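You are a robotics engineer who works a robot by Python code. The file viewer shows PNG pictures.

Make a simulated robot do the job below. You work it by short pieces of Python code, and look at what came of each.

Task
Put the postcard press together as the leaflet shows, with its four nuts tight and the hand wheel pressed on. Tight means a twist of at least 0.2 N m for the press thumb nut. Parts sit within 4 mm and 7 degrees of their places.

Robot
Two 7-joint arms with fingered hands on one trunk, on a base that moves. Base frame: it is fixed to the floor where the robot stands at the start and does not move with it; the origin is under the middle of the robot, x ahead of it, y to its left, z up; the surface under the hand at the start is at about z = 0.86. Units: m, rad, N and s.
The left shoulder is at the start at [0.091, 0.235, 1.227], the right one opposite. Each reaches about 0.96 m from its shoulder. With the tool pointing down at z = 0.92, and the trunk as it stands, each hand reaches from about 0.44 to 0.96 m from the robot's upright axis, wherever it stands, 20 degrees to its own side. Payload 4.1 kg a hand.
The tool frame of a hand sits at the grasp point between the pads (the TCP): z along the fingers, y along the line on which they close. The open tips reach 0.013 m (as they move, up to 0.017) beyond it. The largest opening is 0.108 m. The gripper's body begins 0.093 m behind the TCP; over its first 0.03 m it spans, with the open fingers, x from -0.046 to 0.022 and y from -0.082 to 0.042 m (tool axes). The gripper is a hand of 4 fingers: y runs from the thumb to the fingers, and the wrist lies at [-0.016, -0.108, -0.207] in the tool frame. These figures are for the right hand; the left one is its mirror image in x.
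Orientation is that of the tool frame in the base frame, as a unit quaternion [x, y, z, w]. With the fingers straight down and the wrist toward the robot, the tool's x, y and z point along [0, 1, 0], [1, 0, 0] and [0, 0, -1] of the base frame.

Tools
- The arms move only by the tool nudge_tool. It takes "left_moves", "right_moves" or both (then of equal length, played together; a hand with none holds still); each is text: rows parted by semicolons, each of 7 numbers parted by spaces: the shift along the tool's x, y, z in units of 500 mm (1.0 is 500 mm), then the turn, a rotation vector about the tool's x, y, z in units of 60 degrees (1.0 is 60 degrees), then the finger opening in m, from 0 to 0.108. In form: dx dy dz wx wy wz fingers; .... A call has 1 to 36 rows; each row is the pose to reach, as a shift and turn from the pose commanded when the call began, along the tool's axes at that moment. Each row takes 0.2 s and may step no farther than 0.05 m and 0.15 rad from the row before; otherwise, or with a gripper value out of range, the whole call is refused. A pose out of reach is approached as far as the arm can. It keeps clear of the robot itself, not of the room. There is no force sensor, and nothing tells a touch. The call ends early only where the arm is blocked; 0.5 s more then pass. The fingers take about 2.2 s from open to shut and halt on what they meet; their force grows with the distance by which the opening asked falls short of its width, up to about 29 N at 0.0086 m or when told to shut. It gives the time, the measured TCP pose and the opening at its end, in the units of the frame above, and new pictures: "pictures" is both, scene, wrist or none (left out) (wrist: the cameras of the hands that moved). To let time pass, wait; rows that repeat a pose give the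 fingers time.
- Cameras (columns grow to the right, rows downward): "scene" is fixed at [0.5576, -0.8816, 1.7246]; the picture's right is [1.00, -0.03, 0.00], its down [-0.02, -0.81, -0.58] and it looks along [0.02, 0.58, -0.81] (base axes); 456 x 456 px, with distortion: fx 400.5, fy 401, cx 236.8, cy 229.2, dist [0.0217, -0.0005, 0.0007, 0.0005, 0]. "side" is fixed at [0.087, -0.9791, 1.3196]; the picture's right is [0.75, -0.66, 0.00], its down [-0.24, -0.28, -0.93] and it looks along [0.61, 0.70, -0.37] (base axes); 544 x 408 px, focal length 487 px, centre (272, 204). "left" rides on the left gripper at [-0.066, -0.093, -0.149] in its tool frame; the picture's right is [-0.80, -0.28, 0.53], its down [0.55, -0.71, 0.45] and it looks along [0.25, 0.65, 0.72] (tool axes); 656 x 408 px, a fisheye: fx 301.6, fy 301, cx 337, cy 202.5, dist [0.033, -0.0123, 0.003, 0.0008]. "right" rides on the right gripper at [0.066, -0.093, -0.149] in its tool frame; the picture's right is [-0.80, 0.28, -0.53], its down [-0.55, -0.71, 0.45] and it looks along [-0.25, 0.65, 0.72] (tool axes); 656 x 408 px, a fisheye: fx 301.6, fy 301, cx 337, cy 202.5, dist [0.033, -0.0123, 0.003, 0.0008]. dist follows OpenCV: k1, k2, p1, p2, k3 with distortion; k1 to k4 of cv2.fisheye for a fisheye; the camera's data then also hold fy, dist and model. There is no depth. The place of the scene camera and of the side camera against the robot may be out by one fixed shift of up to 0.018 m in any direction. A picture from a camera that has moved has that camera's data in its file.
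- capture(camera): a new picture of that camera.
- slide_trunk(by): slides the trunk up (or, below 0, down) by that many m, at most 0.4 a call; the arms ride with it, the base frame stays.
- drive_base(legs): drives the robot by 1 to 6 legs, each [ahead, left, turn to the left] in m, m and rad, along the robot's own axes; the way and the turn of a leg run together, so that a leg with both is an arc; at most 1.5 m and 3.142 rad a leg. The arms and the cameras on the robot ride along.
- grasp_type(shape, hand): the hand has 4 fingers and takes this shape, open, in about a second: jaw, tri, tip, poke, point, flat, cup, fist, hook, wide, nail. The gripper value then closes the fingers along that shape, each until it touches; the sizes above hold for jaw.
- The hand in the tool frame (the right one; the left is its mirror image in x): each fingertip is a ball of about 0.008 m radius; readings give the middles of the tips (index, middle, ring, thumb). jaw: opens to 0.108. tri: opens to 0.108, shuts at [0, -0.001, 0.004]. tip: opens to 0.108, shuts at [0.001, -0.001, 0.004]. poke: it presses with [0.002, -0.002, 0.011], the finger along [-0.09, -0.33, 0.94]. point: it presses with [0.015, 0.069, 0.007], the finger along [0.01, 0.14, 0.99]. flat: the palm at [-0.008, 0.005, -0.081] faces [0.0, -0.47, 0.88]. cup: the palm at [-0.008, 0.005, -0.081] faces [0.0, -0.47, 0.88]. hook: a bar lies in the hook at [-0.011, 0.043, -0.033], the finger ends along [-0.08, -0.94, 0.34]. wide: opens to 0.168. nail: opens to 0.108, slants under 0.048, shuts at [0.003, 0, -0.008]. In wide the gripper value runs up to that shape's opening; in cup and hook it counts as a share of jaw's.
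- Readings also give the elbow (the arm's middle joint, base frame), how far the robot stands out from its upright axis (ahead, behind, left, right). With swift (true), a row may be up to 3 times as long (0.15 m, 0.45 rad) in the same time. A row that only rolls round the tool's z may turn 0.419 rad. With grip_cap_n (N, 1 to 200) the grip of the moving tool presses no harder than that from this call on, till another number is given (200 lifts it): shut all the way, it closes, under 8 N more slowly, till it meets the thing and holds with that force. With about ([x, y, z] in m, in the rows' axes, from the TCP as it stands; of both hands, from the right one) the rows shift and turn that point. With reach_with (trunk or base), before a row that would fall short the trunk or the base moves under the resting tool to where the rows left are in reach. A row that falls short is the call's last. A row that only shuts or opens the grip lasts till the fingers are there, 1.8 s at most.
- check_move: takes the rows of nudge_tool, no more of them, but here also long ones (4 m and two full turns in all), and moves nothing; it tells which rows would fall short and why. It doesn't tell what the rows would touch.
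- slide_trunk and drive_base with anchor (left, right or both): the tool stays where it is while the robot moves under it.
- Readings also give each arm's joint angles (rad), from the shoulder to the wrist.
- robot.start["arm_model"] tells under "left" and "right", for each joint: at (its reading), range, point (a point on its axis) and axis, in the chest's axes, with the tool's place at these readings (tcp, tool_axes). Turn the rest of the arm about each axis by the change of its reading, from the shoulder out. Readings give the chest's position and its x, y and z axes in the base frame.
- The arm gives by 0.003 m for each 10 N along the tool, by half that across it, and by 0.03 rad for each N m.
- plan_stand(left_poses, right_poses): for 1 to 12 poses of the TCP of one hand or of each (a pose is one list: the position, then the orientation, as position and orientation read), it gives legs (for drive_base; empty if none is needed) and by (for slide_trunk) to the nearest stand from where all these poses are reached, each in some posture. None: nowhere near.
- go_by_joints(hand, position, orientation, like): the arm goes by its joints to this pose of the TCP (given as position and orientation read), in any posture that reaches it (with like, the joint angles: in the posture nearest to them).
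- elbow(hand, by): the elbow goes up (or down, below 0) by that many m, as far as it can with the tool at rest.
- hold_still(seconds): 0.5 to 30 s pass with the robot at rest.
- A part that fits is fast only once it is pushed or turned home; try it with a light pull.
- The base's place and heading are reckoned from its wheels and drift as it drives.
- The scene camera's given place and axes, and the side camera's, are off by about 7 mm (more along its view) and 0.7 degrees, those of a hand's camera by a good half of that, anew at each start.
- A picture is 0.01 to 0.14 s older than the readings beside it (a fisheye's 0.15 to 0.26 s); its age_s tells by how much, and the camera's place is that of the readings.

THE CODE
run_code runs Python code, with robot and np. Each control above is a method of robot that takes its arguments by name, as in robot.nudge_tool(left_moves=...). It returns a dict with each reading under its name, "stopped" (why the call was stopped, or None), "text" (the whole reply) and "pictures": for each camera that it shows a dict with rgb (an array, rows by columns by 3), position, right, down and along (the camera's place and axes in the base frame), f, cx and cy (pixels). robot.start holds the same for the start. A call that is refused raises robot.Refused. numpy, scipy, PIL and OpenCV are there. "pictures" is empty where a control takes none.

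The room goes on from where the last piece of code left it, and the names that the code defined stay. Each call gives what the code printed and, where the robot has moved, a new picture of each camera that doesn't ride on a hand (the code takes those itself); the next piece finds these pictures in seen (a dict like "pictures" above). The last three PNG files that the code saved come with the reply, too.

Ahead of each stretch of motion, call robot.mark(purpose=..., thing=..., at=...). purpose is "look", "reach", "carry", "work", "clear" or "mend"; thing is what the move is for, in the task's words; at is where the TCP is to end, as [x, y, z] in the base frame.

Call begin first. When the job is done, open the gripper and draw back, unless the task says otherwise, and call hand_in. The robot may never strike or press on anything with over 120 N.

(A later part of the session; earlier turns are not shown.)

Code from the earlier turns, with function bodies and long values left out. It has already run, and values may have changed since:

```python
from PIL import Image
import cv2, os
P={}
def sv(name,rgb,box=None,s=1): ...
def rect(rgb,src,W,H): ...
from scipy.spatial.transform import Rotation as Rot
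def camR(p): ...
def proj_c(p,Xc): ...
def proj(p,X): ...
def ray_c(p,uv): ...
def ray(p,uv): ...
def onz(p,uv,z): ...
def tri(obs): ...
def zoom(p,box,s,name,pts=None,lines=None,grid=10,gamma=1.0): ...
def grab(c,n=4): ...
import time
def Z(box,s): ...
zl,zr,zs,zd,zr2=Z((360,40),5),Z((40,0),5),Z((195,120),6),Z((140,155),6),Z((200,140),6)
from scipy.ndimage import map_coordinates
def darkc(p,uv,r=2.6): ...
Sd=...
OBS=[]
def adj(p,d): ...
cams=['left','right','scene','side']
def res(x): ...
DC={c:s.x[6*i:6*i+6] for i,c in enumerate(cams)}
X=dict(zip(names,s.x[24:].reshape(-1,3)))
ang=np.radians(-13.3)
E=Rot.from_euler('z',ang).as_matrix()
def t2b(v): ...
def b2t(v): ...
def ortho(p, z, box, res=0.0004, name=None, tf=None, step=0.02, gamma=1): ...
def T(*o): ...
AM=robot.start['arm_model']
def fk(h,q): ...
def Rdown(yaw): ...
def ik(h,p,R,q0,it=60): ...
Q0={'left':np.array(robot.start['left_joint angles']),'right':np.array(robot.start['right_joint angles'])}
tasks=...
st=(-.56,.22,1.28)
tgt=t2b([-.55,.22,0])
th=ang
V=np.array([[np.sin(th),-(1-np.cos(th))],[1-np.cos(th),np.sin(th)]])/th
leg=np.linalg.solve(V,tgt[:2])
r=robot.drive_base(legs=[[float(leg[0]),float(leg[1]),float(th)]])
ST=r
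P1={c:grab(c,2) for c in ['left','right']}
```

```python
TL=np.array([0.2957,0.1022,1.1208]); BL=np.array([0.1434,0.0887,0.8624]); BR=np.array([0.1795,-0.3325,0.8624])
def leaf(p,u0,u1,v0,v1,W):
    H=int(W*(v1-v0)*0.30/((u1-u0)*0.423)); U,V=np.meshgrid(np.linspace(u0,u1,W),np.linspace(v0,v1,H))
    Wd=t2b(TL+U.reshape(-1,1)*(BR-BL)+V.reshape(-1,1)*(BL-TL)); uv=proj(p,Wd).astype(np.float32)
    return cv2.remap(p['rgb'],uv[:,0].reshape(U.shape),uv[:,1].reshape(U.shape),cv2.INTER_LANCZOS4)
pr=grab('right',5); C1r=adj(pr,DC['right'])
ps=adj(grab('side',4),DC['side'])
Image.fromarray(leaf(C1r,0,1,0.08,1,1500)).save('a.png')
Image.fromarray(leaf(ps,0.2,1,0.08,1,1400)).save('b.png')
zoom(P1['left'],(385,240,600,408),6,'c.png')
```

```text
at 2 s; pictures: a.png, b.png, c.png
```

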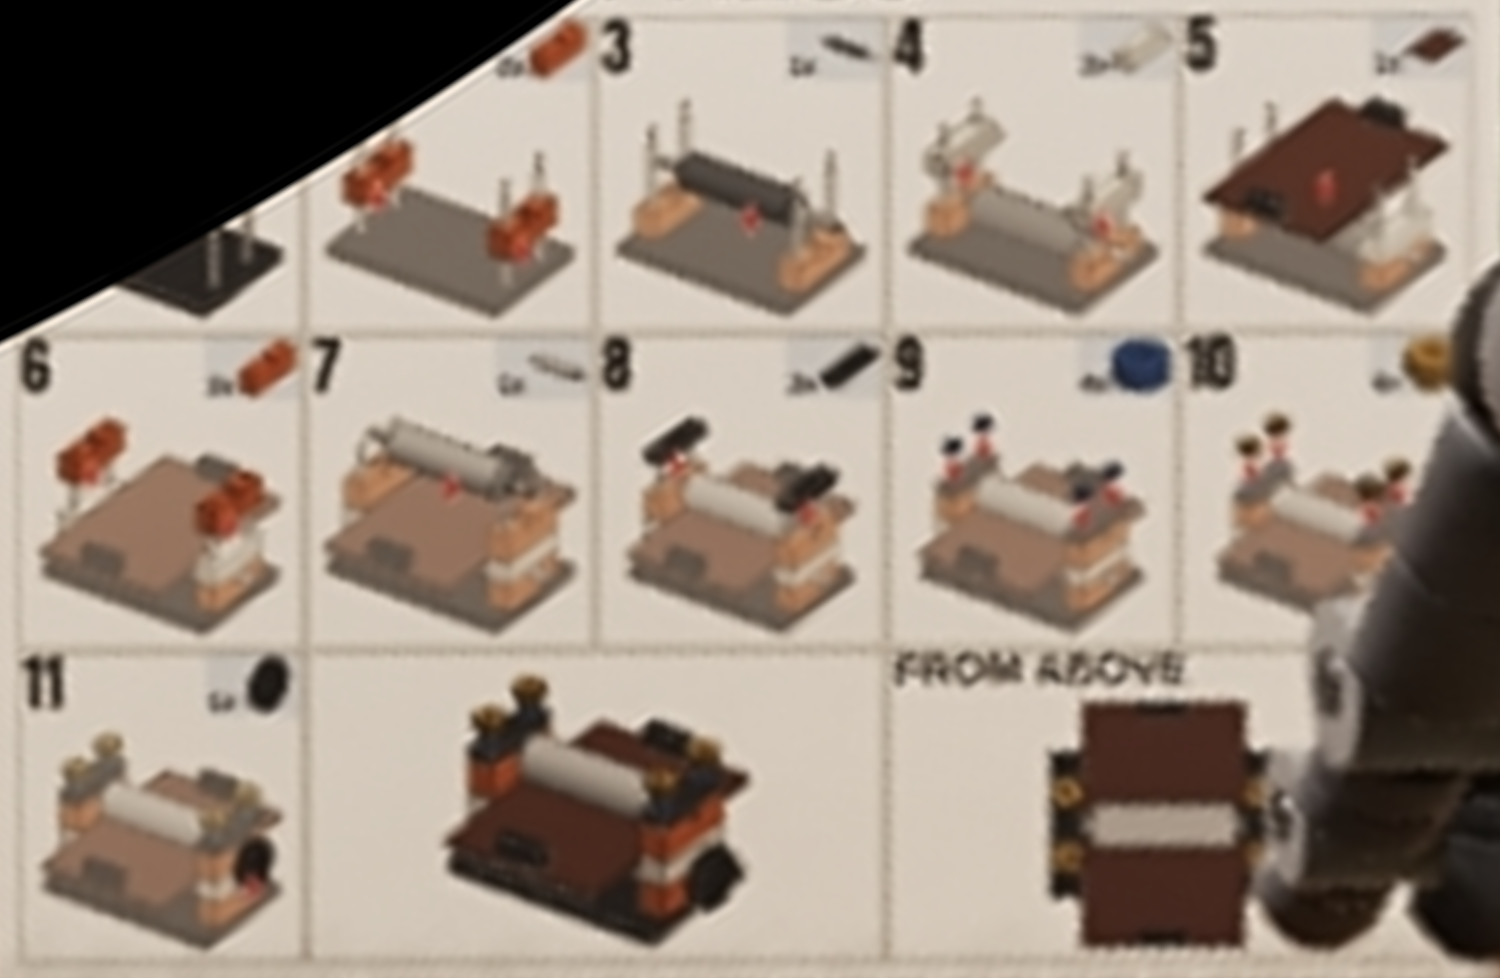

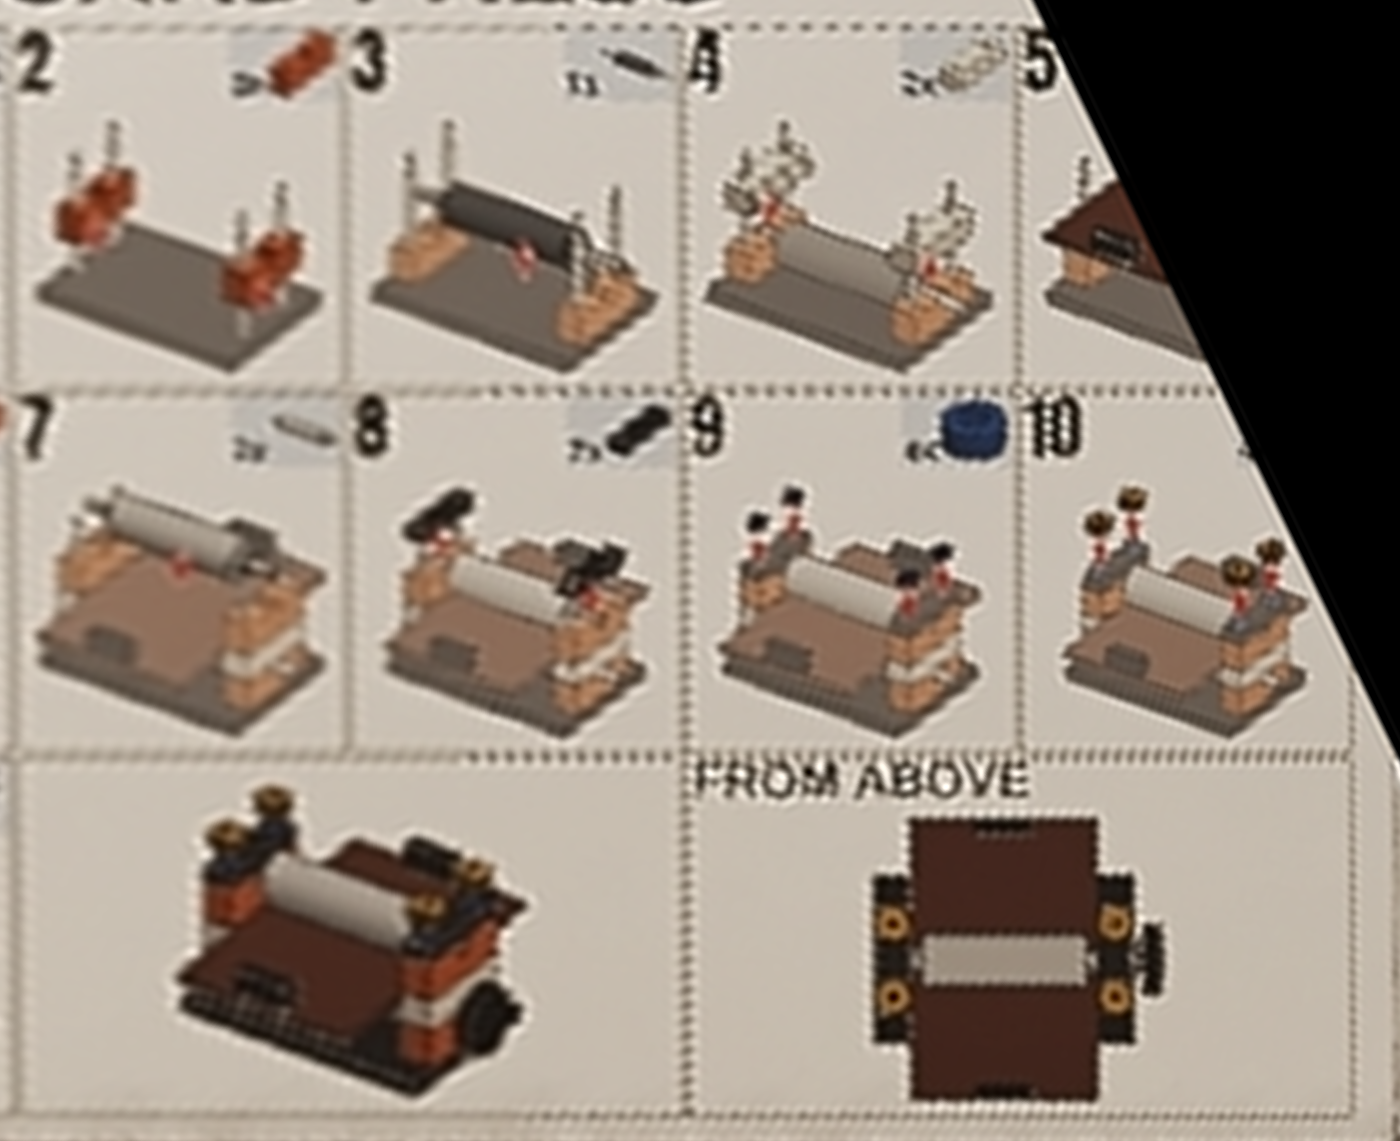

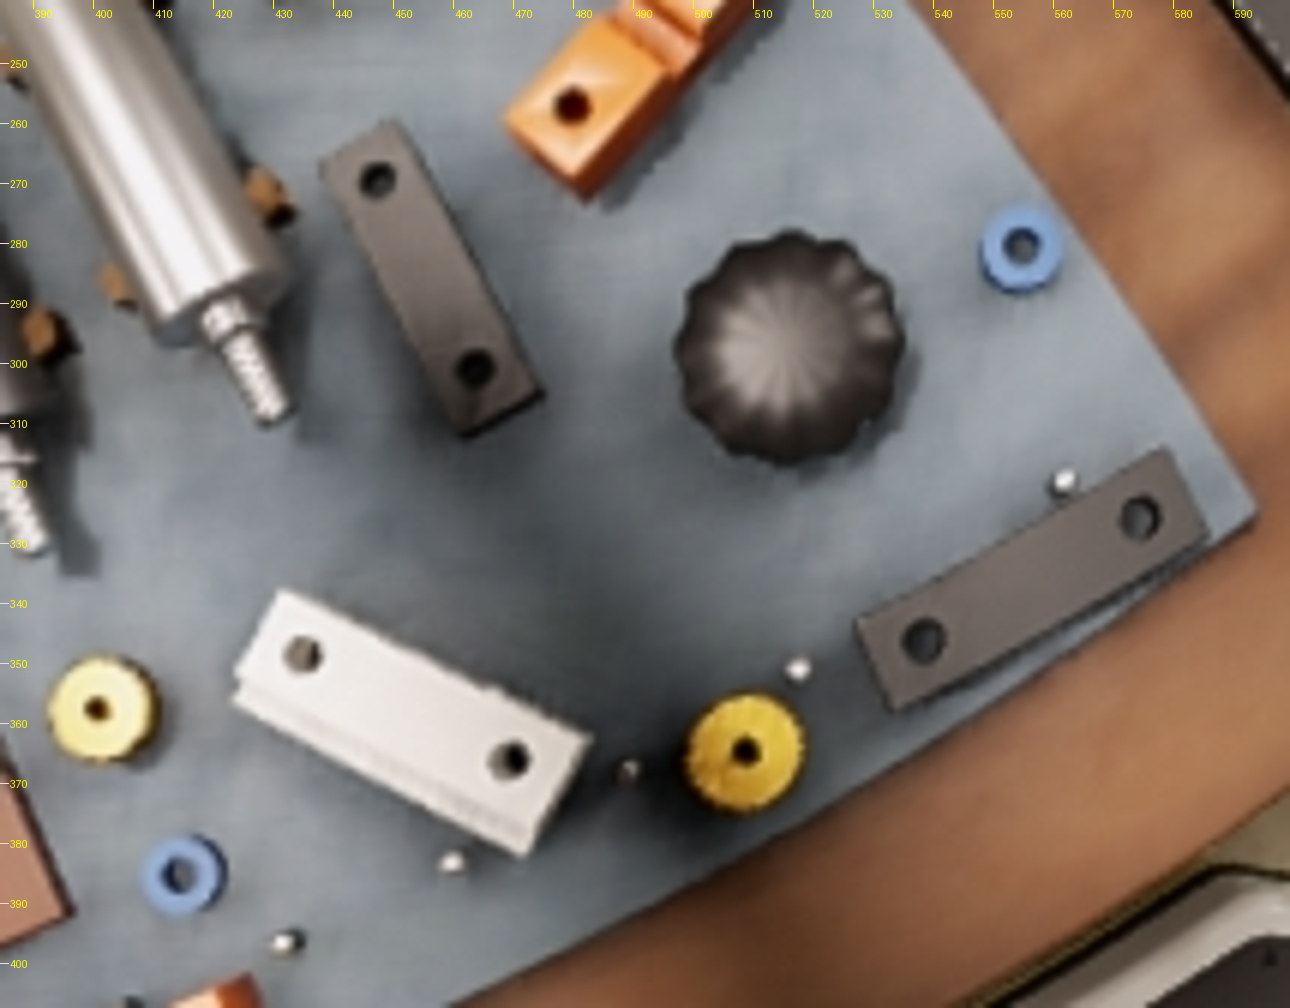

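```python
def totab(p):
    q=dict(p); q['position']=b2t(p['position']); R=E.T@camR(p); q['right'],q['down'],q['along']=R.T; return q
PICS={}
def addpic(i,cam,p,ep=1): PICS[i]=dict(cam=cam,p=totab(p),ep=ep)
for c in cams: addpic(c[:2]+'0',c,P[c],0)
addpic('le1','left',P1['left']); addpic('ri1','right',pr)
HE={c:DC[c].copy() for c in cams}; EP=np.zeros(3); PN={}
XT={k:b2t(v) for k,v in X.items()}
def cam(i,HE_=None,EP_=None,PN_=None):
    HE_=HE if HE_ is None else HE_; EP_=EP if EP_ is None else EP_; PN_=PN if PN_ is None else PN_
    a=PICS[i]; q=adj(a['p'],HE_[a['cam']]+PN_.get(i,0))
    if a['ep']==0:
        Rz=Rot.from_euler('z',EP_[2]).as_matrix(); q['position']=Rz@q['position']+[EP_[0],EP_[1],0]
        for k in('right','down','along'): q[k]=Rz@q[k]
    return q
def samp(img,uv,order=1):
    uv=np.asarray(uv)
    if img.ndim==2: return map_coordinates(img,[uv[...,1],uv[...,0]],order=order,mode='nearest')
    return np.stack([map_coordinates(img[...,k],[uv[...,1],uv[...,0]],order=order,mode='nearest') for k in range(3)],-1)
def upimg(p):
    return cv2.resize(p['rgb'].astype(np.float32),None,fx=4,fy=4,interpolation=cv2.INTER_CUBIC)
_UP={}
def S4(p,uv):
    k=id(p['rgb'])
    if k not in _UP:
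        if len(_UP)>6: _UP.pop(next(iter(_UP)))
        _UP[k]=(p['rgb'],upimg(p))
    return samp(_UP[k][1],np.asarray(uv)*4+1.5)
def circ(c,r,n=32,R=np.eye(3),a0=0,a1=2*np.pi):
    a=np.linspace(a0,a1,n,endpoint=False); return np.array(c)+np.stack([r*np.cos(a),r*np.sin(a),0*a],1)@R.T
def findhole(p,c,r,rng=3,R=np.eye(3),d=0.7,arc=None):
    uv=proj(p,circ(c,r,32,R)); u0=proj(p,c)[0]
    t=np.roll(uv,-1,0)-np.roll(uv,1,0); n=np.stack([t[:,1],-t[:,0]],1); n/=np.linalg.norm(n,axis=1,keepdims=True)
    n*=np.sign(((uv-u0)*n).sum(1))[:,None]
    if arc is not None: uv=uv[arc]; n=n[arc]
    best=np.zeros(2)
    for rg,stp in((rng,.4),(.5,.1)):
        a=np.arange(-rg,rg+1e-6,stp); Sx=np.stack(np.meshgrid(a,a),-1).reshape(-1,2)+best
        g=(S4(p,uv[None]+Sx[:,None]+d*n)-S4(p,uv[None]+Sx[:,None]-d*n)).sum(-1)
        sc=(np.sign(g)*np.sqrt(np.abs(g))).mean(1); best=Sx[sc.argmax()]
    return u0+best,sc.max(),best
def findrod(p,xy,z0,z1,r=0.004,rng=4,d=0.7):
    zz=np.linspace(z0,z1,24); Cc=np.stack([np.full(24,xy[0]),np.full(24,xy[1]),zz],1)
    v=np.array([*(np.array(xy[:2])-p['position'][:2]),0]); v/=np.linalg.norm(v); w=np.array([-v[1],v[0],0])
    uc=proj(p,Cc); t=np.gradient(uc,axis=0); n=np.stack([t[:,1],-t[:,0]],1); n/=np.linalg.norm(n,axis=1,keepdims=True)
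    hw=((proj(p,Cc+r*w)-uc)*n).sum(1); n*=np.sign(hw)[:,None]; hw=np.abs(hw)[:,None]
    a=np.arange(-rng,rng+1e-6,.05); sc=0
    for sg in(1,-1):
        e=uc+sg*hw*n; g=S4(p,e[None]+(a[:,None,None]+d)*n)-S4(p,e[None]+(a[:,None,None]-d)*n)
        sc=sc+np.sqrt(np.linalg.norm(g,axis=-1)).mean(1)
    b=a[sc.argmax()]; return uc[12]+b*n[12],sc.max(),b
RAD={k:0.0045 for k in XT}; RAD.update({k:0.003 for k in('N1','N2','N3','N4')})
for rr in (.004,.0043,.0046,.005,.0054):
    print(rr,[round(findhole(cam('le0'),XT[k],rr,2)[1],2) for k in('D1','D2','C1','W11','W12','S21','S22','R1','R4')])
for rr in (.003,.0035,.004,.0045):
    print(rr,[np.round(findrod(cam(i),XT[k],.88,.955,rr,6)[1:],2) for i in('ri0','ri1') for k in('T1','T2','T3','T4')])
for i,box in(('le1',(330,140,656,408)),('ri1',(0,0,260,260))):
    p=cam(i); zoom(p,box,4,i+'.png',pts=proj(p,np.array(list(XT.values()))))
```

```text
0.004 [np.float32(18.16), np.float32(18.83), np.float32(18.32), np.float32(20.52), np.float32(21.13), np.float32(14.68), np.float32(14.91), np.float32(18.19), np.float32(18.26)]
0.0043 [np.float32(18.29), np.float32(19.12), np.float32(18.26), np.float32(19.92), np.float32(20.72), np.float32(14.9), np.float32(15.16), np.float32(17.99), np.float32(17.88)]
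0.0046 [np.float32(17.87), np.float32(18.8), np.float32(17.84), np.float32(18.82), np.float32(19.72), np.float32(14.73), np.float32(15.03), np.float32(17.29), np.float32(17.15)]
0.005 [np.float32(16.64), np.float32(17.52), np.float32(16.71), np.float32(16.64), np.float32(17.53), np.float32(13.82), np.float32(14.25), np.float32(15.6), np.float32(15.62)]
0.0054 [np.float32(14.67), np.float32(15.33), np.float32(14.98), np.float32(13.84), np.float32(14.51), np.float32(12.05), np.float32(12.81), np.float32(13.08), np.float32(13.51)]
0.003 [array([16.87, -0.95]), array([17.23, -1.1 ]), array([16.75, -1.4 ]), array([17.77, -1.55]), array([18.76,  3.4 ]), array([18.88,  2.9 ]), array([16.08,  2.3 ]), array([17.14,  1.75])]
0.0035 [array([18.08, -0.  ]), array([19.2 , -0.15]), array([17.21, -0.3 ]), array([18.8, -0.5]), array([21.52,  3.5 ]), array([21.31,  2.85]), array([18.77,  2.2 ]), array([19.44,  1.6 ])]
0.004 [array([19.06, -0.05]), array([19.86, -0.25]), array([17.83, -0.35]), array([19.72, -0.5 ]), array([21.96,  3.55]), array([21.44,  3.05]), array([19.61,  2.05]), array([20.12,  1.6 ])]
0.0045 [array([17.49, -0.1 ]), array([18.42, -0.25]), array([16.33, -0.35]), array([18.6 , -0.55]), array([19.69,  3.6 ]), array([19.44,  3.1 ]), array([18.24,  1.95]), array([18.47,  1.6 ])]
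at 2 s; pictures: le1.png, ri1.png
```

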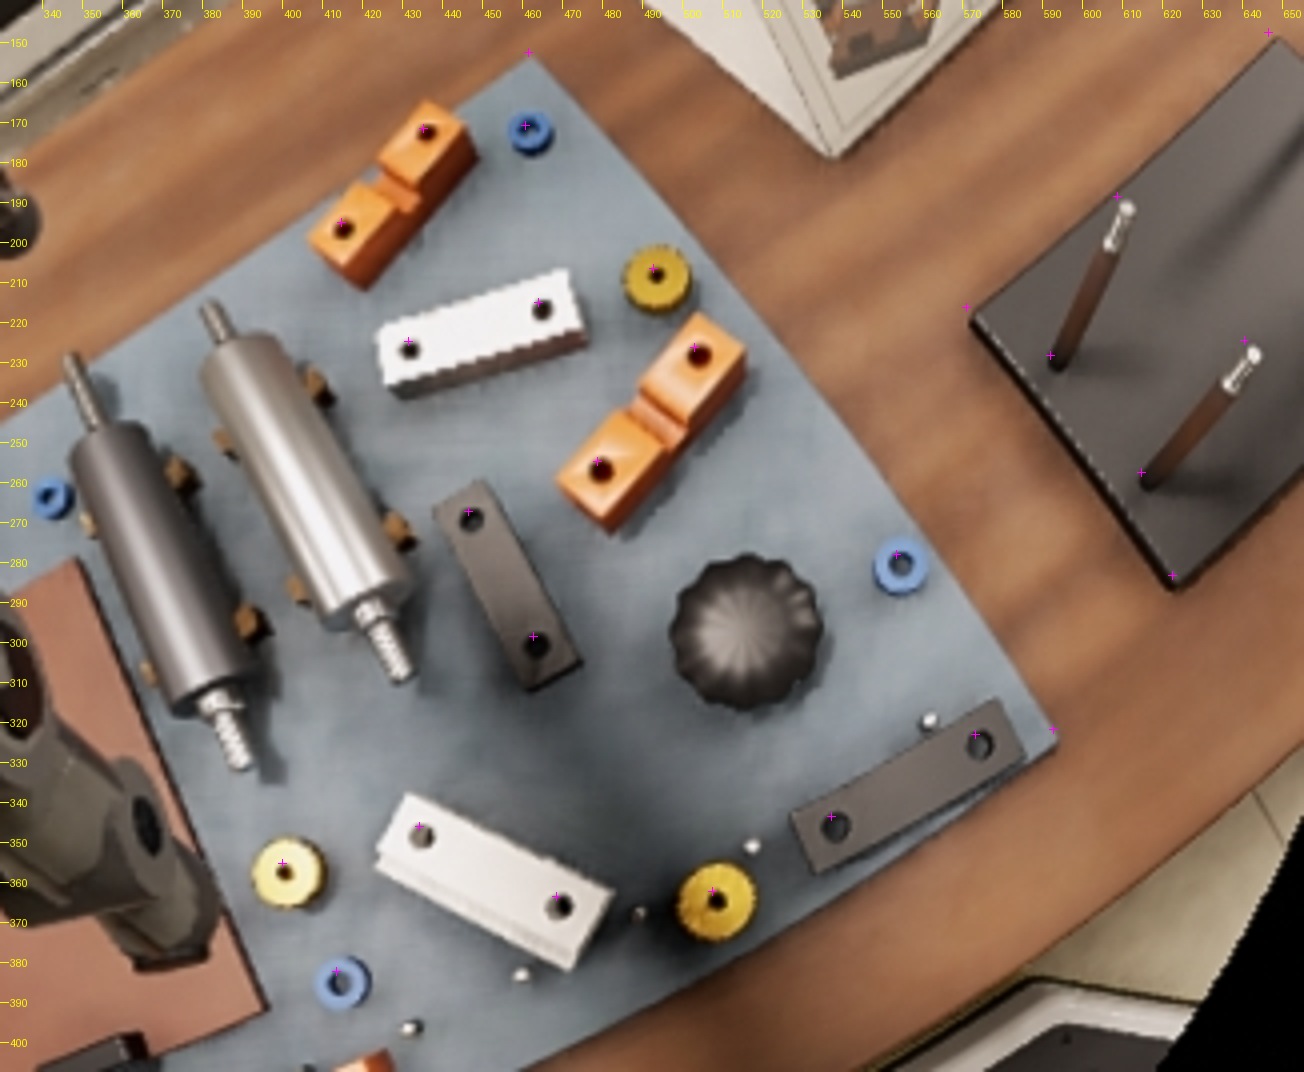

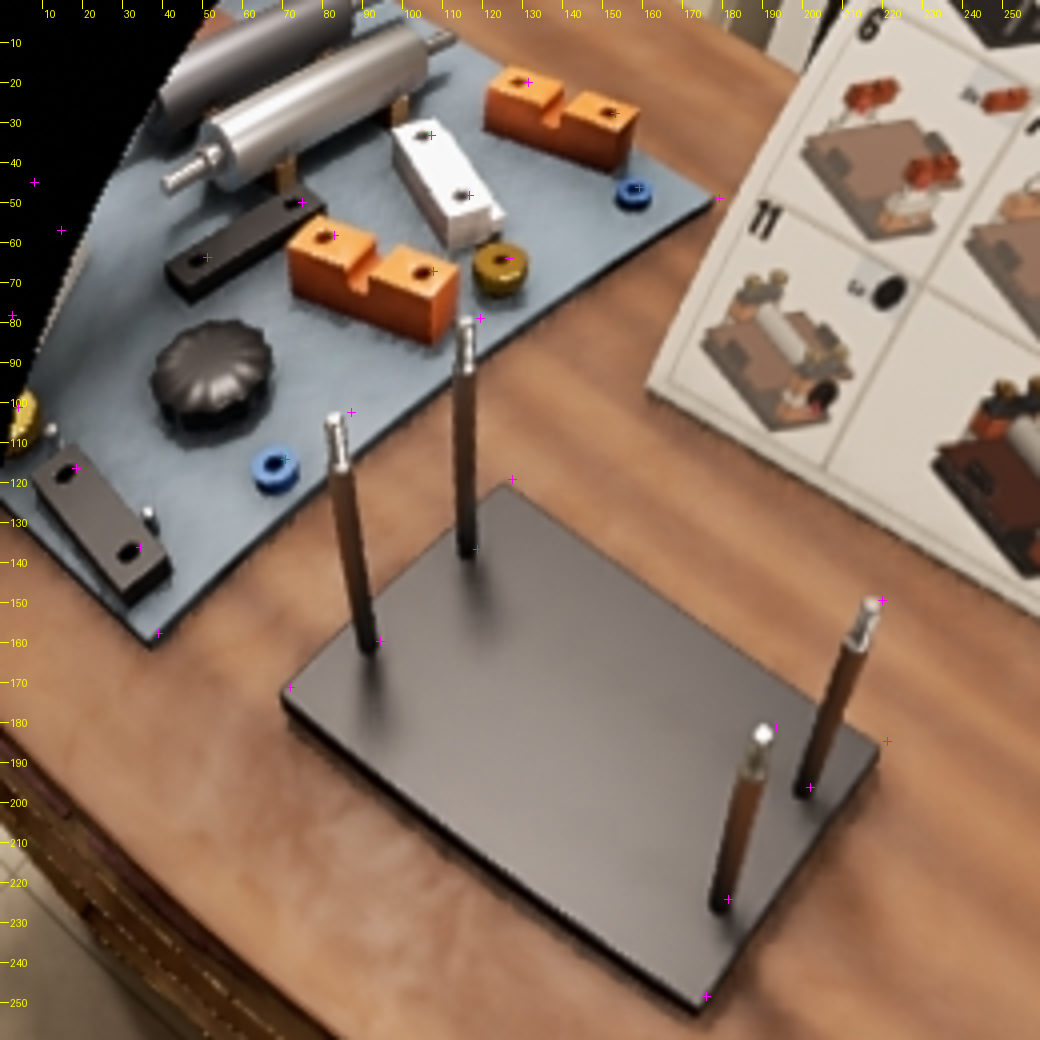

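```python
from scipy.sparse import lil_matrix
RAD={k:0.0043 for k in XT if k[0] in 'ABCDWSR'}; RAD.update({k:0.0027 for k in('N1','N2','N3','N4')})
XT['R2']=onz(cam('le0'),zl(400,423),XT['R1'][2])[0]; RAD['R2']=.0043
OB={}   # (pic,name)->(kind,uv,sigma)
GONE=set()
def autoobs(i,keys=None,rods=(),rng=3,skip=(),zr=(.885,.955),minsc=9,show=True,s=2,box=None):
    p=cam(i); H,W=p['rgb'].shape[:2]; pts=[]; out=[]
    for k in (keys if keys is not None else RAD):
        if k in skip or k in GONE: continue
        u=proj(p,XT[k])[0]
        if not(6<u[0]<W-6 and 6<u[1]<H-6): continue
        if PICS[i]['cam'] in('left','right') and np.hypot(u[0]-p['cx'],u[1]-p['cy'])>335: continue
        if keys is None and PICS[i]['cam'] in MASK and MASK[PICS[i]['cam']][int(u[1]),int(u[0])]: continue
        uv,sc,b=findhole(p,XT[k],RAD[k],rng)
        if sc>minsc and np.abs(b).max()<rng+.3:
            OB[i,k]=('pt',uv,0.25); pts.append(uv); out.append('%s(%.1f,%.1f|%.0f)'%(k,b[0],b[1],sc))
    for k in rods:
        uv,sc,b=findrod(p,XT[k],zr[0],zr[1],.004,rng+1); OB[i,k+'r']=('rod',uv,0.15); pts.append(uv); out.append('%s(%.1f|%.0f)'%(k,b,sc))
    if show: print(i,' '.join(out))
    return pts
MASK={}
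m=np.zeros((408,656),np.uint8); cv2.fillPoly(m,[np.array([(0,180),(85,210),(230,125),(275,130),(345,185),(325,225),(305,235),(330,275),(390,360),(385,388),(355,388),(260,345),(215,300),(140,408),(0,408)])],1); MASK['left']=m
m=np.zeros((408,656),np.uint8); cv2.fillPoly(m,[np.array([(656,175),(600,200),(460,125),(420,128),(338,185),(360,225),(375,235),(350,280),(300,350),(305,382),(335,382),(420,345),(470,280),(545,370),(560,408),(656,408)])],1); MASK['right']=m
def RODS(b):  # base pose x,y,yaw, half span, half pitch
    c,s_=np.cos(b[2]),np.sin(b[2]); R=np.array([[c,-s_],[s_,c]])
    return {k:R@np.array([sx*.026,sy*b[3]])+b[:2] for k,sx,sy in(('T1',-1,1),('T2',1,1),('T3',-1,-1),('T4',1,-1))}
BASE=np.array([0,0,0,.078])
GROUPS=(['A1','A2','B1','B2','C1','C2','D1','D2'],['W11','W12','W21','W22'],['S11','S12','S21','S22'],['N1','N2','N3','N4'],['R1','R2','R3','R4'])
PAIRS=[('A1','A2'),('B1','B2'),('C1','C2'),('D1','D2'),('W11','W12'),('W21','W22'),('S11','S12'),('S21','S22')]
ZT={'T':0.9806,'K':0.8694}
def ba(verbose=True,thr=0.6):
    global HE,EP,PN,BASE
    pics=[i for i in PICS if any(k[0]==i for k in OB)]
    pn=[i for i in pics if PICS[i]['cam'] in('left','right')]
    nm=sorted({k[1] for k,v in OB.items() if v[0]=='pt' and k[1][0]!='T'})
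    x0=np.r_[np.concatenate([HE[c] for c in cams]),EP,BASE,ZT['T'],np.concatenate([PN.get(i,np.zeros(6)) for i in pn]),np.concatenate([XT[k] for k in nm])]
    o1=32; o2=o1+6*len(pn); byp={i:[(k[1],v) for k,v in OB.items() if k[0]==i] for i in pics}
    def un(x):
        he={c:x[6*j:6*j+6] for j,c in enumerate(cams)}; pp={i:x[o1+6*j:o1+6*j+6] for j,i in enumerate(pn)}
        XX=dict(zip(nm,x[o2:].reshape(-1,3)))
        for k,v in RODS(x[27:31]).items(): XX[k]=np.r_[v,x[31]]
        return he,x[24:27],pp,XX
    def rp(i,he,ep,pp,XX):
        p=cam(i,he,ep,pp); r=[]; pts=[(k,v) for k,v in byp[i] if v[0]=='pt']
        if pts: r+=list(((proj(p,np.array([XX[k] for k,v in pts]))-np.array([v[1] for k,v in pts]))/np.array([v[2] for k,v in pts])[:,None]).ravel())
        for k,v in byp[i]:
            if v[0]=='rod':
                d=ray(p,v[1])[0]; w=XX[k[:2]][:2]-p['position'][:2]; n=np.hypot(d[0],d[1])
                r.append((w[0]*d[1]-w[1]*d[0])/n/(np.linalg.norm(w)/n)*p['f']/v[2])
        return r
    def pri(x,he,ep,pp,XX):
        r=[]
        for j,c in enumerate(cams):
            st,sr=(0.0025,0.004) if j<2 else (0.012,0.008); r+=list(he[c][:3]/st)+list(he[c][3:]/sr)
        r+=list(ep/[.005,.005,.01])
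        for i in pn: r+=list(pp[i][:3]/0.0003)+list(pp[i][3:]/0.001)
        for g in GROUPS:
            zz=np.array([XX[k][2] for k in g if k in XX]); r+=list((zz-zz.mean())/0.0001)
        for a,b in PAIRS: r.append((np.linalg.norm(XX[a]-XX[b])-0.052)/0.0001)
        return r
    def f(x):
        a=un(x); return np.array(sum([rp(i,*a) for i in pics],[])+pri(x,*a))
    a=un(x0); lens=[len(rp(i,*a)) for i in pics]; off=np.r_[0,np.cumsum(lens)]
    def jac(x):
        f0=f(x); J=np.zeros((len(f0),len(x)))
        for j in range(len(x)):
            xx=x.copy(); xx[j]+=1e-6; a=un(xx)
            if j<24: dep=[i for i in pics if PICS[i]['cam']==cams[j//6]]
            elif j<27: dep=[i for i in pics if PICS[i]['ep']==0]
            elif j<32: dep=[i for i in pics if any(k[0]=='T' for k,v in byp[i])]
            elif j<o2: dep=[pn[(j-o1)//6]]
            else: dep=[i for i in pics if (i,nm[(j-o2)//3]) in OB]
            for i in dep:
                n=pics.index(i); J[off[n]:off[n+1],j]=(np.array(rp(i,*a))-f0[off[n]:off[n+1]])/1e-6
            J[off[-1]:,j]=(np.array(pri(xx,*a))-f0[off[-1]:])/1e-6
        return J
    x=x0
    for it in range(6):
        r=f(x); J=jac(x); w=np.ones(len(r)); w[:off[-1]]=1/np.sqrt(1+(r[:off[-1]]/2)**2)**(1 if it>0 else .3)
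        dx=-np.linalg.solve((J*w[:,None]**2).T@J+1e-3*np.eye(len(x)),(J*w[:,None]**2).T@r); x=x+dx
        if np.abs(dx).max()<2e-5: break
    cov=np.linalg.inv((J*w[:,None]**2).T@J+1e-3*np.eye(len(x))); sd=np.sqrt(np.diag(cov))
    HE,EP,PN_,XX=un(x); PN.update(PN_); XT.update(XX); BASE=x[27:31]; ZT['T']=x[31]
    if verbose:
        r=f(x); print('rms',np.sqrt((r[:off[-1]]**2).mean()).round(2),'EP',EP,'BASE',BASE,'ztip',x[31].round(4),'sd',sd[27:32])
        for j,c in enumerate(cams[:2]): print(c,HE[c],'sd',sd[6*j:6*j+6])
        print('z',[round(XT[g[0]][2],4) for g in GROUPS])
        for (i,k),v in OB.items():
            if v[0]=='pt':
                e=proj(cam(i),XT[k])[0]-v[1]
                if np.linalg.norm(e)>max(thr,3*v[2]): print('  out',i,k,e.round(1),end=';')
        print()
for c,k,u,sg in OBS:
    if k[0] in 'TKM' and k in XT: OB[c[:2]+'0',k]=('pt',u,0.7)
autoobs('le0',rng=1.5); autoobs('ri0',rods=['T1','T2','T3','T4'],rng=1.5,skip=['R2'])
autoobs('sc0',rods=['T1','T2','T3','T4'],rng=1.5,skip=['R2','R3']); autoobs('si0',keys=list(Sd),rods=['T3','T4'],rng=1.5)
autoobs('le1',rods=['T1','T2'],rng=3.5); autoobs('ri1',rods=['T1','T2','T3','T4'],rng=3.5,skip=['N3'])
t=time.time(); ba(); print(time.time()-t)
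```

```text
le0 A1(-0.2,0.1|16) A2(-0.0,-0.1|16) B1(-0.0,0.1|18) B2(0.1,-0.1|16) C1(0.1,-0.0|18) C2(0.1,-0.0|19) D1(-0.0,0.4|18) D2(0.1,0.3|19) R1(0.1,0.3|18) R3(-0.0,-0.1|16) R4(-0.1,0.1|18) S11(-0.1,-0.1|13) S12(-0.0,-0.0|14) S21(0.1,-0.0|15) S22(0.1,-0.1|15) W11(-0.0,0.2|20) W12(-0.1,-0.0|21) W21(-0.0,0.2|22) W22(-0.0,-0.1|22) N1(-0.0,-0.0|21) N2(-0.0,-0.0|21) N3(-0.0,0.1|17) N4(0.3,-0.0|11) R2(-0.6,-0.2|15)
ri0 A1(-0.1,-0.2|15) A2(-0.0,-0.0|15) B1(-0.2,-0.0|17) B2(-0.1,-0.0|17) C1(0.1,-0.2|18) C2(0.1,-0.0|18) D1(-0.2,-0.0|19) D2(-0.2,-0.0|19) R1(-0.4,0.1|18) R3(0.5,0.4|15) R4(-0.0,0.3|18) S11(-0.0,0.1|14) S12(-0.1,-0.0|14) S21(-0.0,-0.1|16) S22(-0.2,-0.0|18) W11(-0.0,-0.1|20) W12(0.1,-0.0|20) W21(-0.0,-0.0|19) W22(-0.1,-0.1|20) N1(-0.0,0.1|22) N2(-0.0,-0.0|16) N3(0.1,-0.0|19) N4(-0.1,-0.1|11) T1(-0.1|19) T2(-0.3|20) T3(-0.4|18) T4(-0.5|20)
sc0 A1(0.1,-0.0|15) A2(0.1,0.1|16) B1(-0.3,-0.1|18) B2(-0.1,0.2|18) C1(-0.2,0.1|18) C2(-0.1,-0.1|17) D1(-0.0,-0.1|15) D2(-0.0,-0.1|15) R1(-0.2,-0.3|14) R4(0.1,-0.1|16) S11(-0.0,-0.0|13) S12(0.2,-0.0|13) S21(-0.0,-0.1|12) S22(0.1,-0.0|13) W11(-0.0,-0.0|17) W12(-0.0,-0.0|18) W21(-0.1,-0.0|19) W22(-0.0,-0.0|19) N1(0.1,-0.1|11) N2(-0.1,0.1|12) N3(-0.0,0.2|12) N4(0.2,-0.0|17) T1(0.1|21) T2(-0.0|21) T3(-0.3|17) T4(-0.1|21)
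si0 B1(-0.4,0.2|13) B2(-0.0,0.1|16) C1(-0.1,-0.0|18) C2(-0.4,-0.0|17) D1(-0.2,0.2|14) D2(-0.0,-0.1|15) W11(-0.1,-0.1|18) W12(-0.1,-0.0|19) W21(-0.0,-0.0|19) W22(-0.1,0.2|18) S21(-0.1,0.1|17) S22(0.1,0.1|17) N3(0.4,-0.0|16) N4(-0.2,0.2|15) T3(-0.2|19) T4(0.0|21)
le1 B1(0.7,2.0|17) B2(0.8,1.1|17) C1(1.1,2.4|18) C2(1.3,2.3|18) R1(0.8,3.0|16) R3(0.8,0.6|13) R4(1.2,2.4|17) S11(0.9,2.1|15) S12(1.0,2.3|11) S21(1.3,2.7|12) S22(1.2,2.7|12) W11(0.7,2.7|18) W12(0.9,2.8|18) W21(0.6,2.2|19) W22(0.9,1.8|21) N2(0.5,2.4|21) N3(1.2,2.4|17) N4(0.9,1.8|17) R2(-0.6,1.8|15) T1(-3.4|13) T2(-2.8|15)
ri1 B1(-2.3,-0.1|17) B2(-1.9,-0.2|18) C1(-2.5,0.5|18) C2(-2.7,0.4|19) R3(-1.1,0.4|16) R4(-2.8,1.3|19) S11(-2.4,0.5|14) S12(-2.4,0.8|11) S21(-2.7,1.5|15) S22(-2.9,1.6|16) W21(-2.4,0.1|20) W22(-2.3,0.2|20) N4(-2.1,0.3|15) T1(3.6|22) T2(3.0|22) T3(2.1|19) T4(1.6|20)
rms 0.38 EP [-0.0039  0.0001  0.0009] BASE [-0.0044  0.0007 -0.0028  0.0781] ztip 0.9814 sd [0.0019 0.0018 0.0029 0.0002 0.0019]
left [ 0.002  -0.0012  0.0012  0.0013  0.0016  0.0065] sd [0.0018 0.0018 0.0018 0.0019 0.0022 0.002 ]
right [-0.0022 -0.0004 -0.0027  0.0006 -0.0019 -0.004 ] sd [0.0018 0.0018 0.0018 0.0018 0.0017 0.002 ]
z [np.float64(0.8931), np.float64(0.8863), np.float64(0.877), np.float64(0.8814), np.float64(0.8736)]

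3.277400255203247
at 2 s; pictures: none, as the robot has not moved
```

```python
from scipy.spatial.transform import Slerp
def meas(h,r=None):
    r=r or ST; return b2t(r[h+'_position']),E.T@Rot.from_quat(r[h+'_orientation']).as_matrix()
def RD(psi): return Rdown(np.radians(psi))
def psi_of(R): return np.degrees(np.arctan2(R[1,1],R[0,1]))
CMD={h:list(meas(h)) for h in('left','right')}; GRIP={'left':.108,'right':.108}
def show(h):
    p,R=meas(h); e=Rot.from_matrix(R@CMD[h][1].T).as_rotvec()
    print(h,'p',p,'psi %.1f'%psi_of(R),'zax',R[:,2],'err mm',((p-CMD[h][0])*1000).round(1),'deg',np.degrees(e).round(2),'w',ST[h+'_width'],'q',np.round(ST[h+'_joint angles'],2),'stop',ST['stopped'])
def rows_txt(h,poses):
    p0,R0=CMD[h]; out=[]
    for p,R,g in poses:
        d=R0.T@(p-p0)/0.5; w=Rot.from_matrix(R0.T@R).as_rotvec()/np.radians(60)
        out.append(' '.join('%.6f'%v for v in (*d,*w))+' %.4f'%g)
    return '; '.join(out)
def play(left=None,right=None,quiet=False,**kw):
    global ST
    seq={h:list(v) for h,v in(('left',left),('right',right)) if v}
    n=max(len(v) for v in seq.values())
    for h in seq: seq[h]+= [seq[h][-1]]*(n-len(seq[h]))
    for a in range(0,n,36):
        args={h+'_moves':rows_txt(h,v[a:a+36]) for h,v in seq.items()}
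        ST=robot.nudge_tool(**args,**kw)
        for h,v in seq.items():
            p,R,g=v[a:a+36][-1]; CMD[h]=[np.array(p),np.array(R)]; GRIP[h]=g
        if ST['stopped']:
            print('STOPPED',ST['stopped']); print(ST['text'][:600]); break
    if not quiet:
        for h in seq: show(h)
    return ST
def path(h,wps,g=None,v=0.04,w=0.13,blend=0.03,vend=0.008,start=None,gspan=(0,1)):
    # wps: list of (p,R); smooth rounded polyline, eased at both ends
    p0,R0=start or CMD[h]; pts=[np.array(p0)]+[np.array(a[0],float) for a in wps]; Rs=[R0]
    for a in wps: Rs.append(a[1] if a[1] is not None else Rs[-1])
    dp=[pts[0]]; dr=[Rs[0]]
    for i in range(len(wps)):
        rv=Rot.from_matrix(Rs[i].T@Rs[i+1]).as_rotvec(); Ln=max(np.linalg.norm(pts[i+1]-pts[i]),np.linalg.norm(rv)*v/w); m=max(1,int(np.ceil(Ln/0.001)))
        for t in np.arange(1,m+1)/m: dp.append(pts[i]+t*(pts[i+1]-pts[i])); dr.append(Rs[i]@Rot.from_rotvec(rv*t).as_matrix())
    dp=np.array(dp); N=len(dp)-1; q=Rot.from_matrix(np.array(dr)).as_quat()
    for i in range(1,N+1):
        if q[i]@q[i-1]<0: q[i]*=-1
    k=int(blend*1000); sp=dp.copy(); sq=q.copy()
    for i in range(N+1):
        kk=min(k,i,N-i); sp[i]=dp[i-kk:i+kk+1].mean(0); sq[i]=q[i-kk:i+kk+1].mean(0)
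    s=np.arange(N+1)*.001; vv=np.minimum(v,np.minimum(np.sqrt(0.012**2+2*.012*s),np.sqrt(vend**2+2*.008*(s[-1]-s))))
    tt=np.r_[0,np.cumsum(.001/((vv[1:]+vv[:-1])/2))]; n=max(1,int(np.ceil(tt[-1])))
    idx=np.interp(np.arange(1,n+1)/n*tt[-1],tt,np.arange(N+1)); out=[]; g0=GRIP[h]; g1=g0 if g is None else g
    for j,x in enumerate(idx):
        i=min(int(x),N-1); f=x-i; gg=g0+(g1-g0)*np.clip(((j+1)/n-gspan[0])/(gspan[1]-gspan[0]),0,1)
        out.append((sp[i]*(1-f)+sp[i+1]*f,Rot.from_quat(sq[i]*(1-f)+sq[i+1]*f).as_matrix(),gg))
    return out
def hold(h,g,n=1): return [(CMD[h][0],CMD[h][1],g)]*n
def mark(purpose,thing,p): robot.mark(purpose=purpose,thing=thing,at=[round(float(v),4) for v in t2b(p)])
def chest():
    Rc=E.T@np.array(ST['chest axes']).T; return b2t(ST['chest position']),Rc
def ikt(h,p,R,q0):
    c,Rc=chest(); return ik(h,Rc.T@(np.array(p)-c),Rc.T@R,q0,60)
def check(h,poses):
    r=robot.check_move(**{h+'_moves':rows_txt(h,poses[:36])}); print(r['text'][:400])
c,Rc=chest(); print(c); show('left'); show('right')
pe=np.array([0.0,0.06,1.12]); ql,e,mg,pts=ikt('right',pe,RD(16),Q0['left']); print(ql,e,mg)
qs=np.array(ST['right_joint angles'])
for t in np.linspace(0,1,9):
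    pp,RR,pts,_=fk('right',qs+(ql-qs)*t); print((Rc@pp+c).round(3),(Rc@RR[:,2]).round(2),(Rc@pts[3]+c).round(2),(Rc@pts[5]+c).round(2))
```

```text
[-0.5471  0.2179  1.2121]
left p [0.0405 0.3212 1.1458] psi -0.5 zax [-0.0003  0.0028 -1.    ] err mm [0. 0. 0.] deg [0. 0. 0.] w 0.1075 q [ 1.28  0.84 -0.81  2.25  1.04 -1.88  1.44] stop None
right p [-0.0868 -0.2007  1.099 ] psi -0.5 zax [-0.0003  0.0028 -1.    ] err mm [0. 0. 0.] deg [0. 0. 0.] w 0.1078 q [ 0.03  2.56 -0.55  2.42  0.67 -0.14  1.7 ] stop None
[ 1.329   1.2108 -1.0272  2.4114  1.1526 -1.3906  1.2494] 2.0395961385018733e-07 0.10189998954271529
[-0.091 -0.201  1.102] [ 0.  0. -1.] [-0.46 -0.25  1.52] [-0.2  -0.22  1.31]
[-0.07  -0.216  1.114] [ 0.11  0.05 -0.99] [-0.49 -0.3   1.48] [-0.2  -0.23  1.31]
[-0.051 -0.217  1.114] [ 0.18  0.1  -0.98] [-0.49 -0.34  1.43] [-0.2  -0.24  1.3 ]
[-0.031 -0.202  1.109] [ 0.2   0.15 -0.97] [-0.48 -0.37  1.38] [-0.18 -0.23  1.29]
[-0.011 -0.169  1.102] [ 0.19  0.19 -0.96] [-0.44 -0.39  1.33] [-0.16 -0.2   1.28]
[ 0.005 -0.12   1.098] [ 0.14  0.21 -0.97] [-0.39 -0.39  1.29] [-0.13 -0.17  1.28]
[ 0.013 -0.062  1.1  ] [ 0.08  0.19 -0.98] [-0.33 -0.38  1.27] [-0.11 -0.12  1.29]
[0.012 0.    1.108] [ 0.03  0.12 -0.99] [-0.27 -0.35  1.26] [-0.1  -0.05  1.31]
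[0.   0.06 1.12] [ 0.  0. -1.] [-0.21 -0.3   1.27] [-0.1   0.01  1.33]
at 2 s; pictures: none, as the robot has not moved
```

```python
def mid(a,b): return (XT[a]+XT[b])/2
def axang(a,b): d=XT[b]-XT[a]; return np.degrees(np.arctan2(d[1],d[0]))
cD=mid('D1','D2'); cC=mid('C1','C2'); print(cD,axang('D1','D2')+90,cC,axang('C1','C2')+90)
mark('reach','orange bearing block for the left rods',[cD[0],cD[1],.95])
ST=robot.grasp_type(shape='tri',hand='left'); print(ST['left_fingertips'])
play(left=path('left',[([cD[0],cD[1],.99],RD(0)),([cD[0],cD[1],.95],None)],g=.05))
print(ST['left_fingertips'])
addpic('le2','left',grab('left',2))
mark('reach','orange bearing block for the right rods',[cC[0],cC[1],.95])
ST=robot.grasp_type(shape='tri',hand='right')
Rb=E@RD(16)
ST=robot.go_by_joints(hand='right',position=[float(v) for v in t2b(pe)],orientation=[float(v) for v in Rot.from_matrix(Rb).as_quat()],like=[float(v) for v in ql])
CMD['right']=[pe.copy(),RD(16)]; show('right'); show('left'); print(ST['chest position'])
addpic('ri2','right',grab('right',2))
for i in('le2','ri2'):
    p=cam(i); zoom(p,(0,0,656,408),2,i+'.png',pts=proj(p,np.array(list(XT.values()))),grid=50)
```

```text
[-0.0652  0.4306  0.8931] 0.9579076404744455 [0.089  0.2099 0.8931] 15.918006237919045
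[[-0.0096, 0.0608, 0.0036], [0.0104, 0.0625, 0.0045], [0.027, -0.0071, -0.0548], [0.0073, -0.0612, 0.002]]
left p [-0.0266  0.3917  1.0487] psi -0.0 zax [-0.0044  0.0009 -1.    ] err mm [ 38.6 -38.9  98.7] deg [ 0.05  0.25 -0.02] w 0.077 q [ 0.81  0.82 -0.61  2.52  0.78 -2.01  1.31] stop None
[[-0.0097, 0.0448, 0.0038], [0.0096, 0.0448, 0.0039], [0.0273, -0.0076, -0.0594], [0.0049, -0.0449, 0.0032]]
right p [0.     0.0596 1.1201] psi 15.7 zax [-0.0052  0.003  -1.    ] err mm [ 0.  -0.4  0.1] deg [ 0.17  0.3  -0.27] w 0.1057 q [ 1.32  1.21 -0.99  2.42  1.17 -1.42  1.25] stop None
left p [-0.0264  0.3917  1.0489] psi -0.0 zax [-0.0041 -0.0019 -1.    ] err mm [ 38.8 -38.9  98.9] deg [-0.11  0.23 -0.02] w 0.0771 q [ 0.82  0.82 -0.61  2.52  0.79 -2.02  1.32] stop None
[0.1084, -0.0952, 1.2086]
at 10 s; pictures: scene, side, le2.png, ri2.png
```

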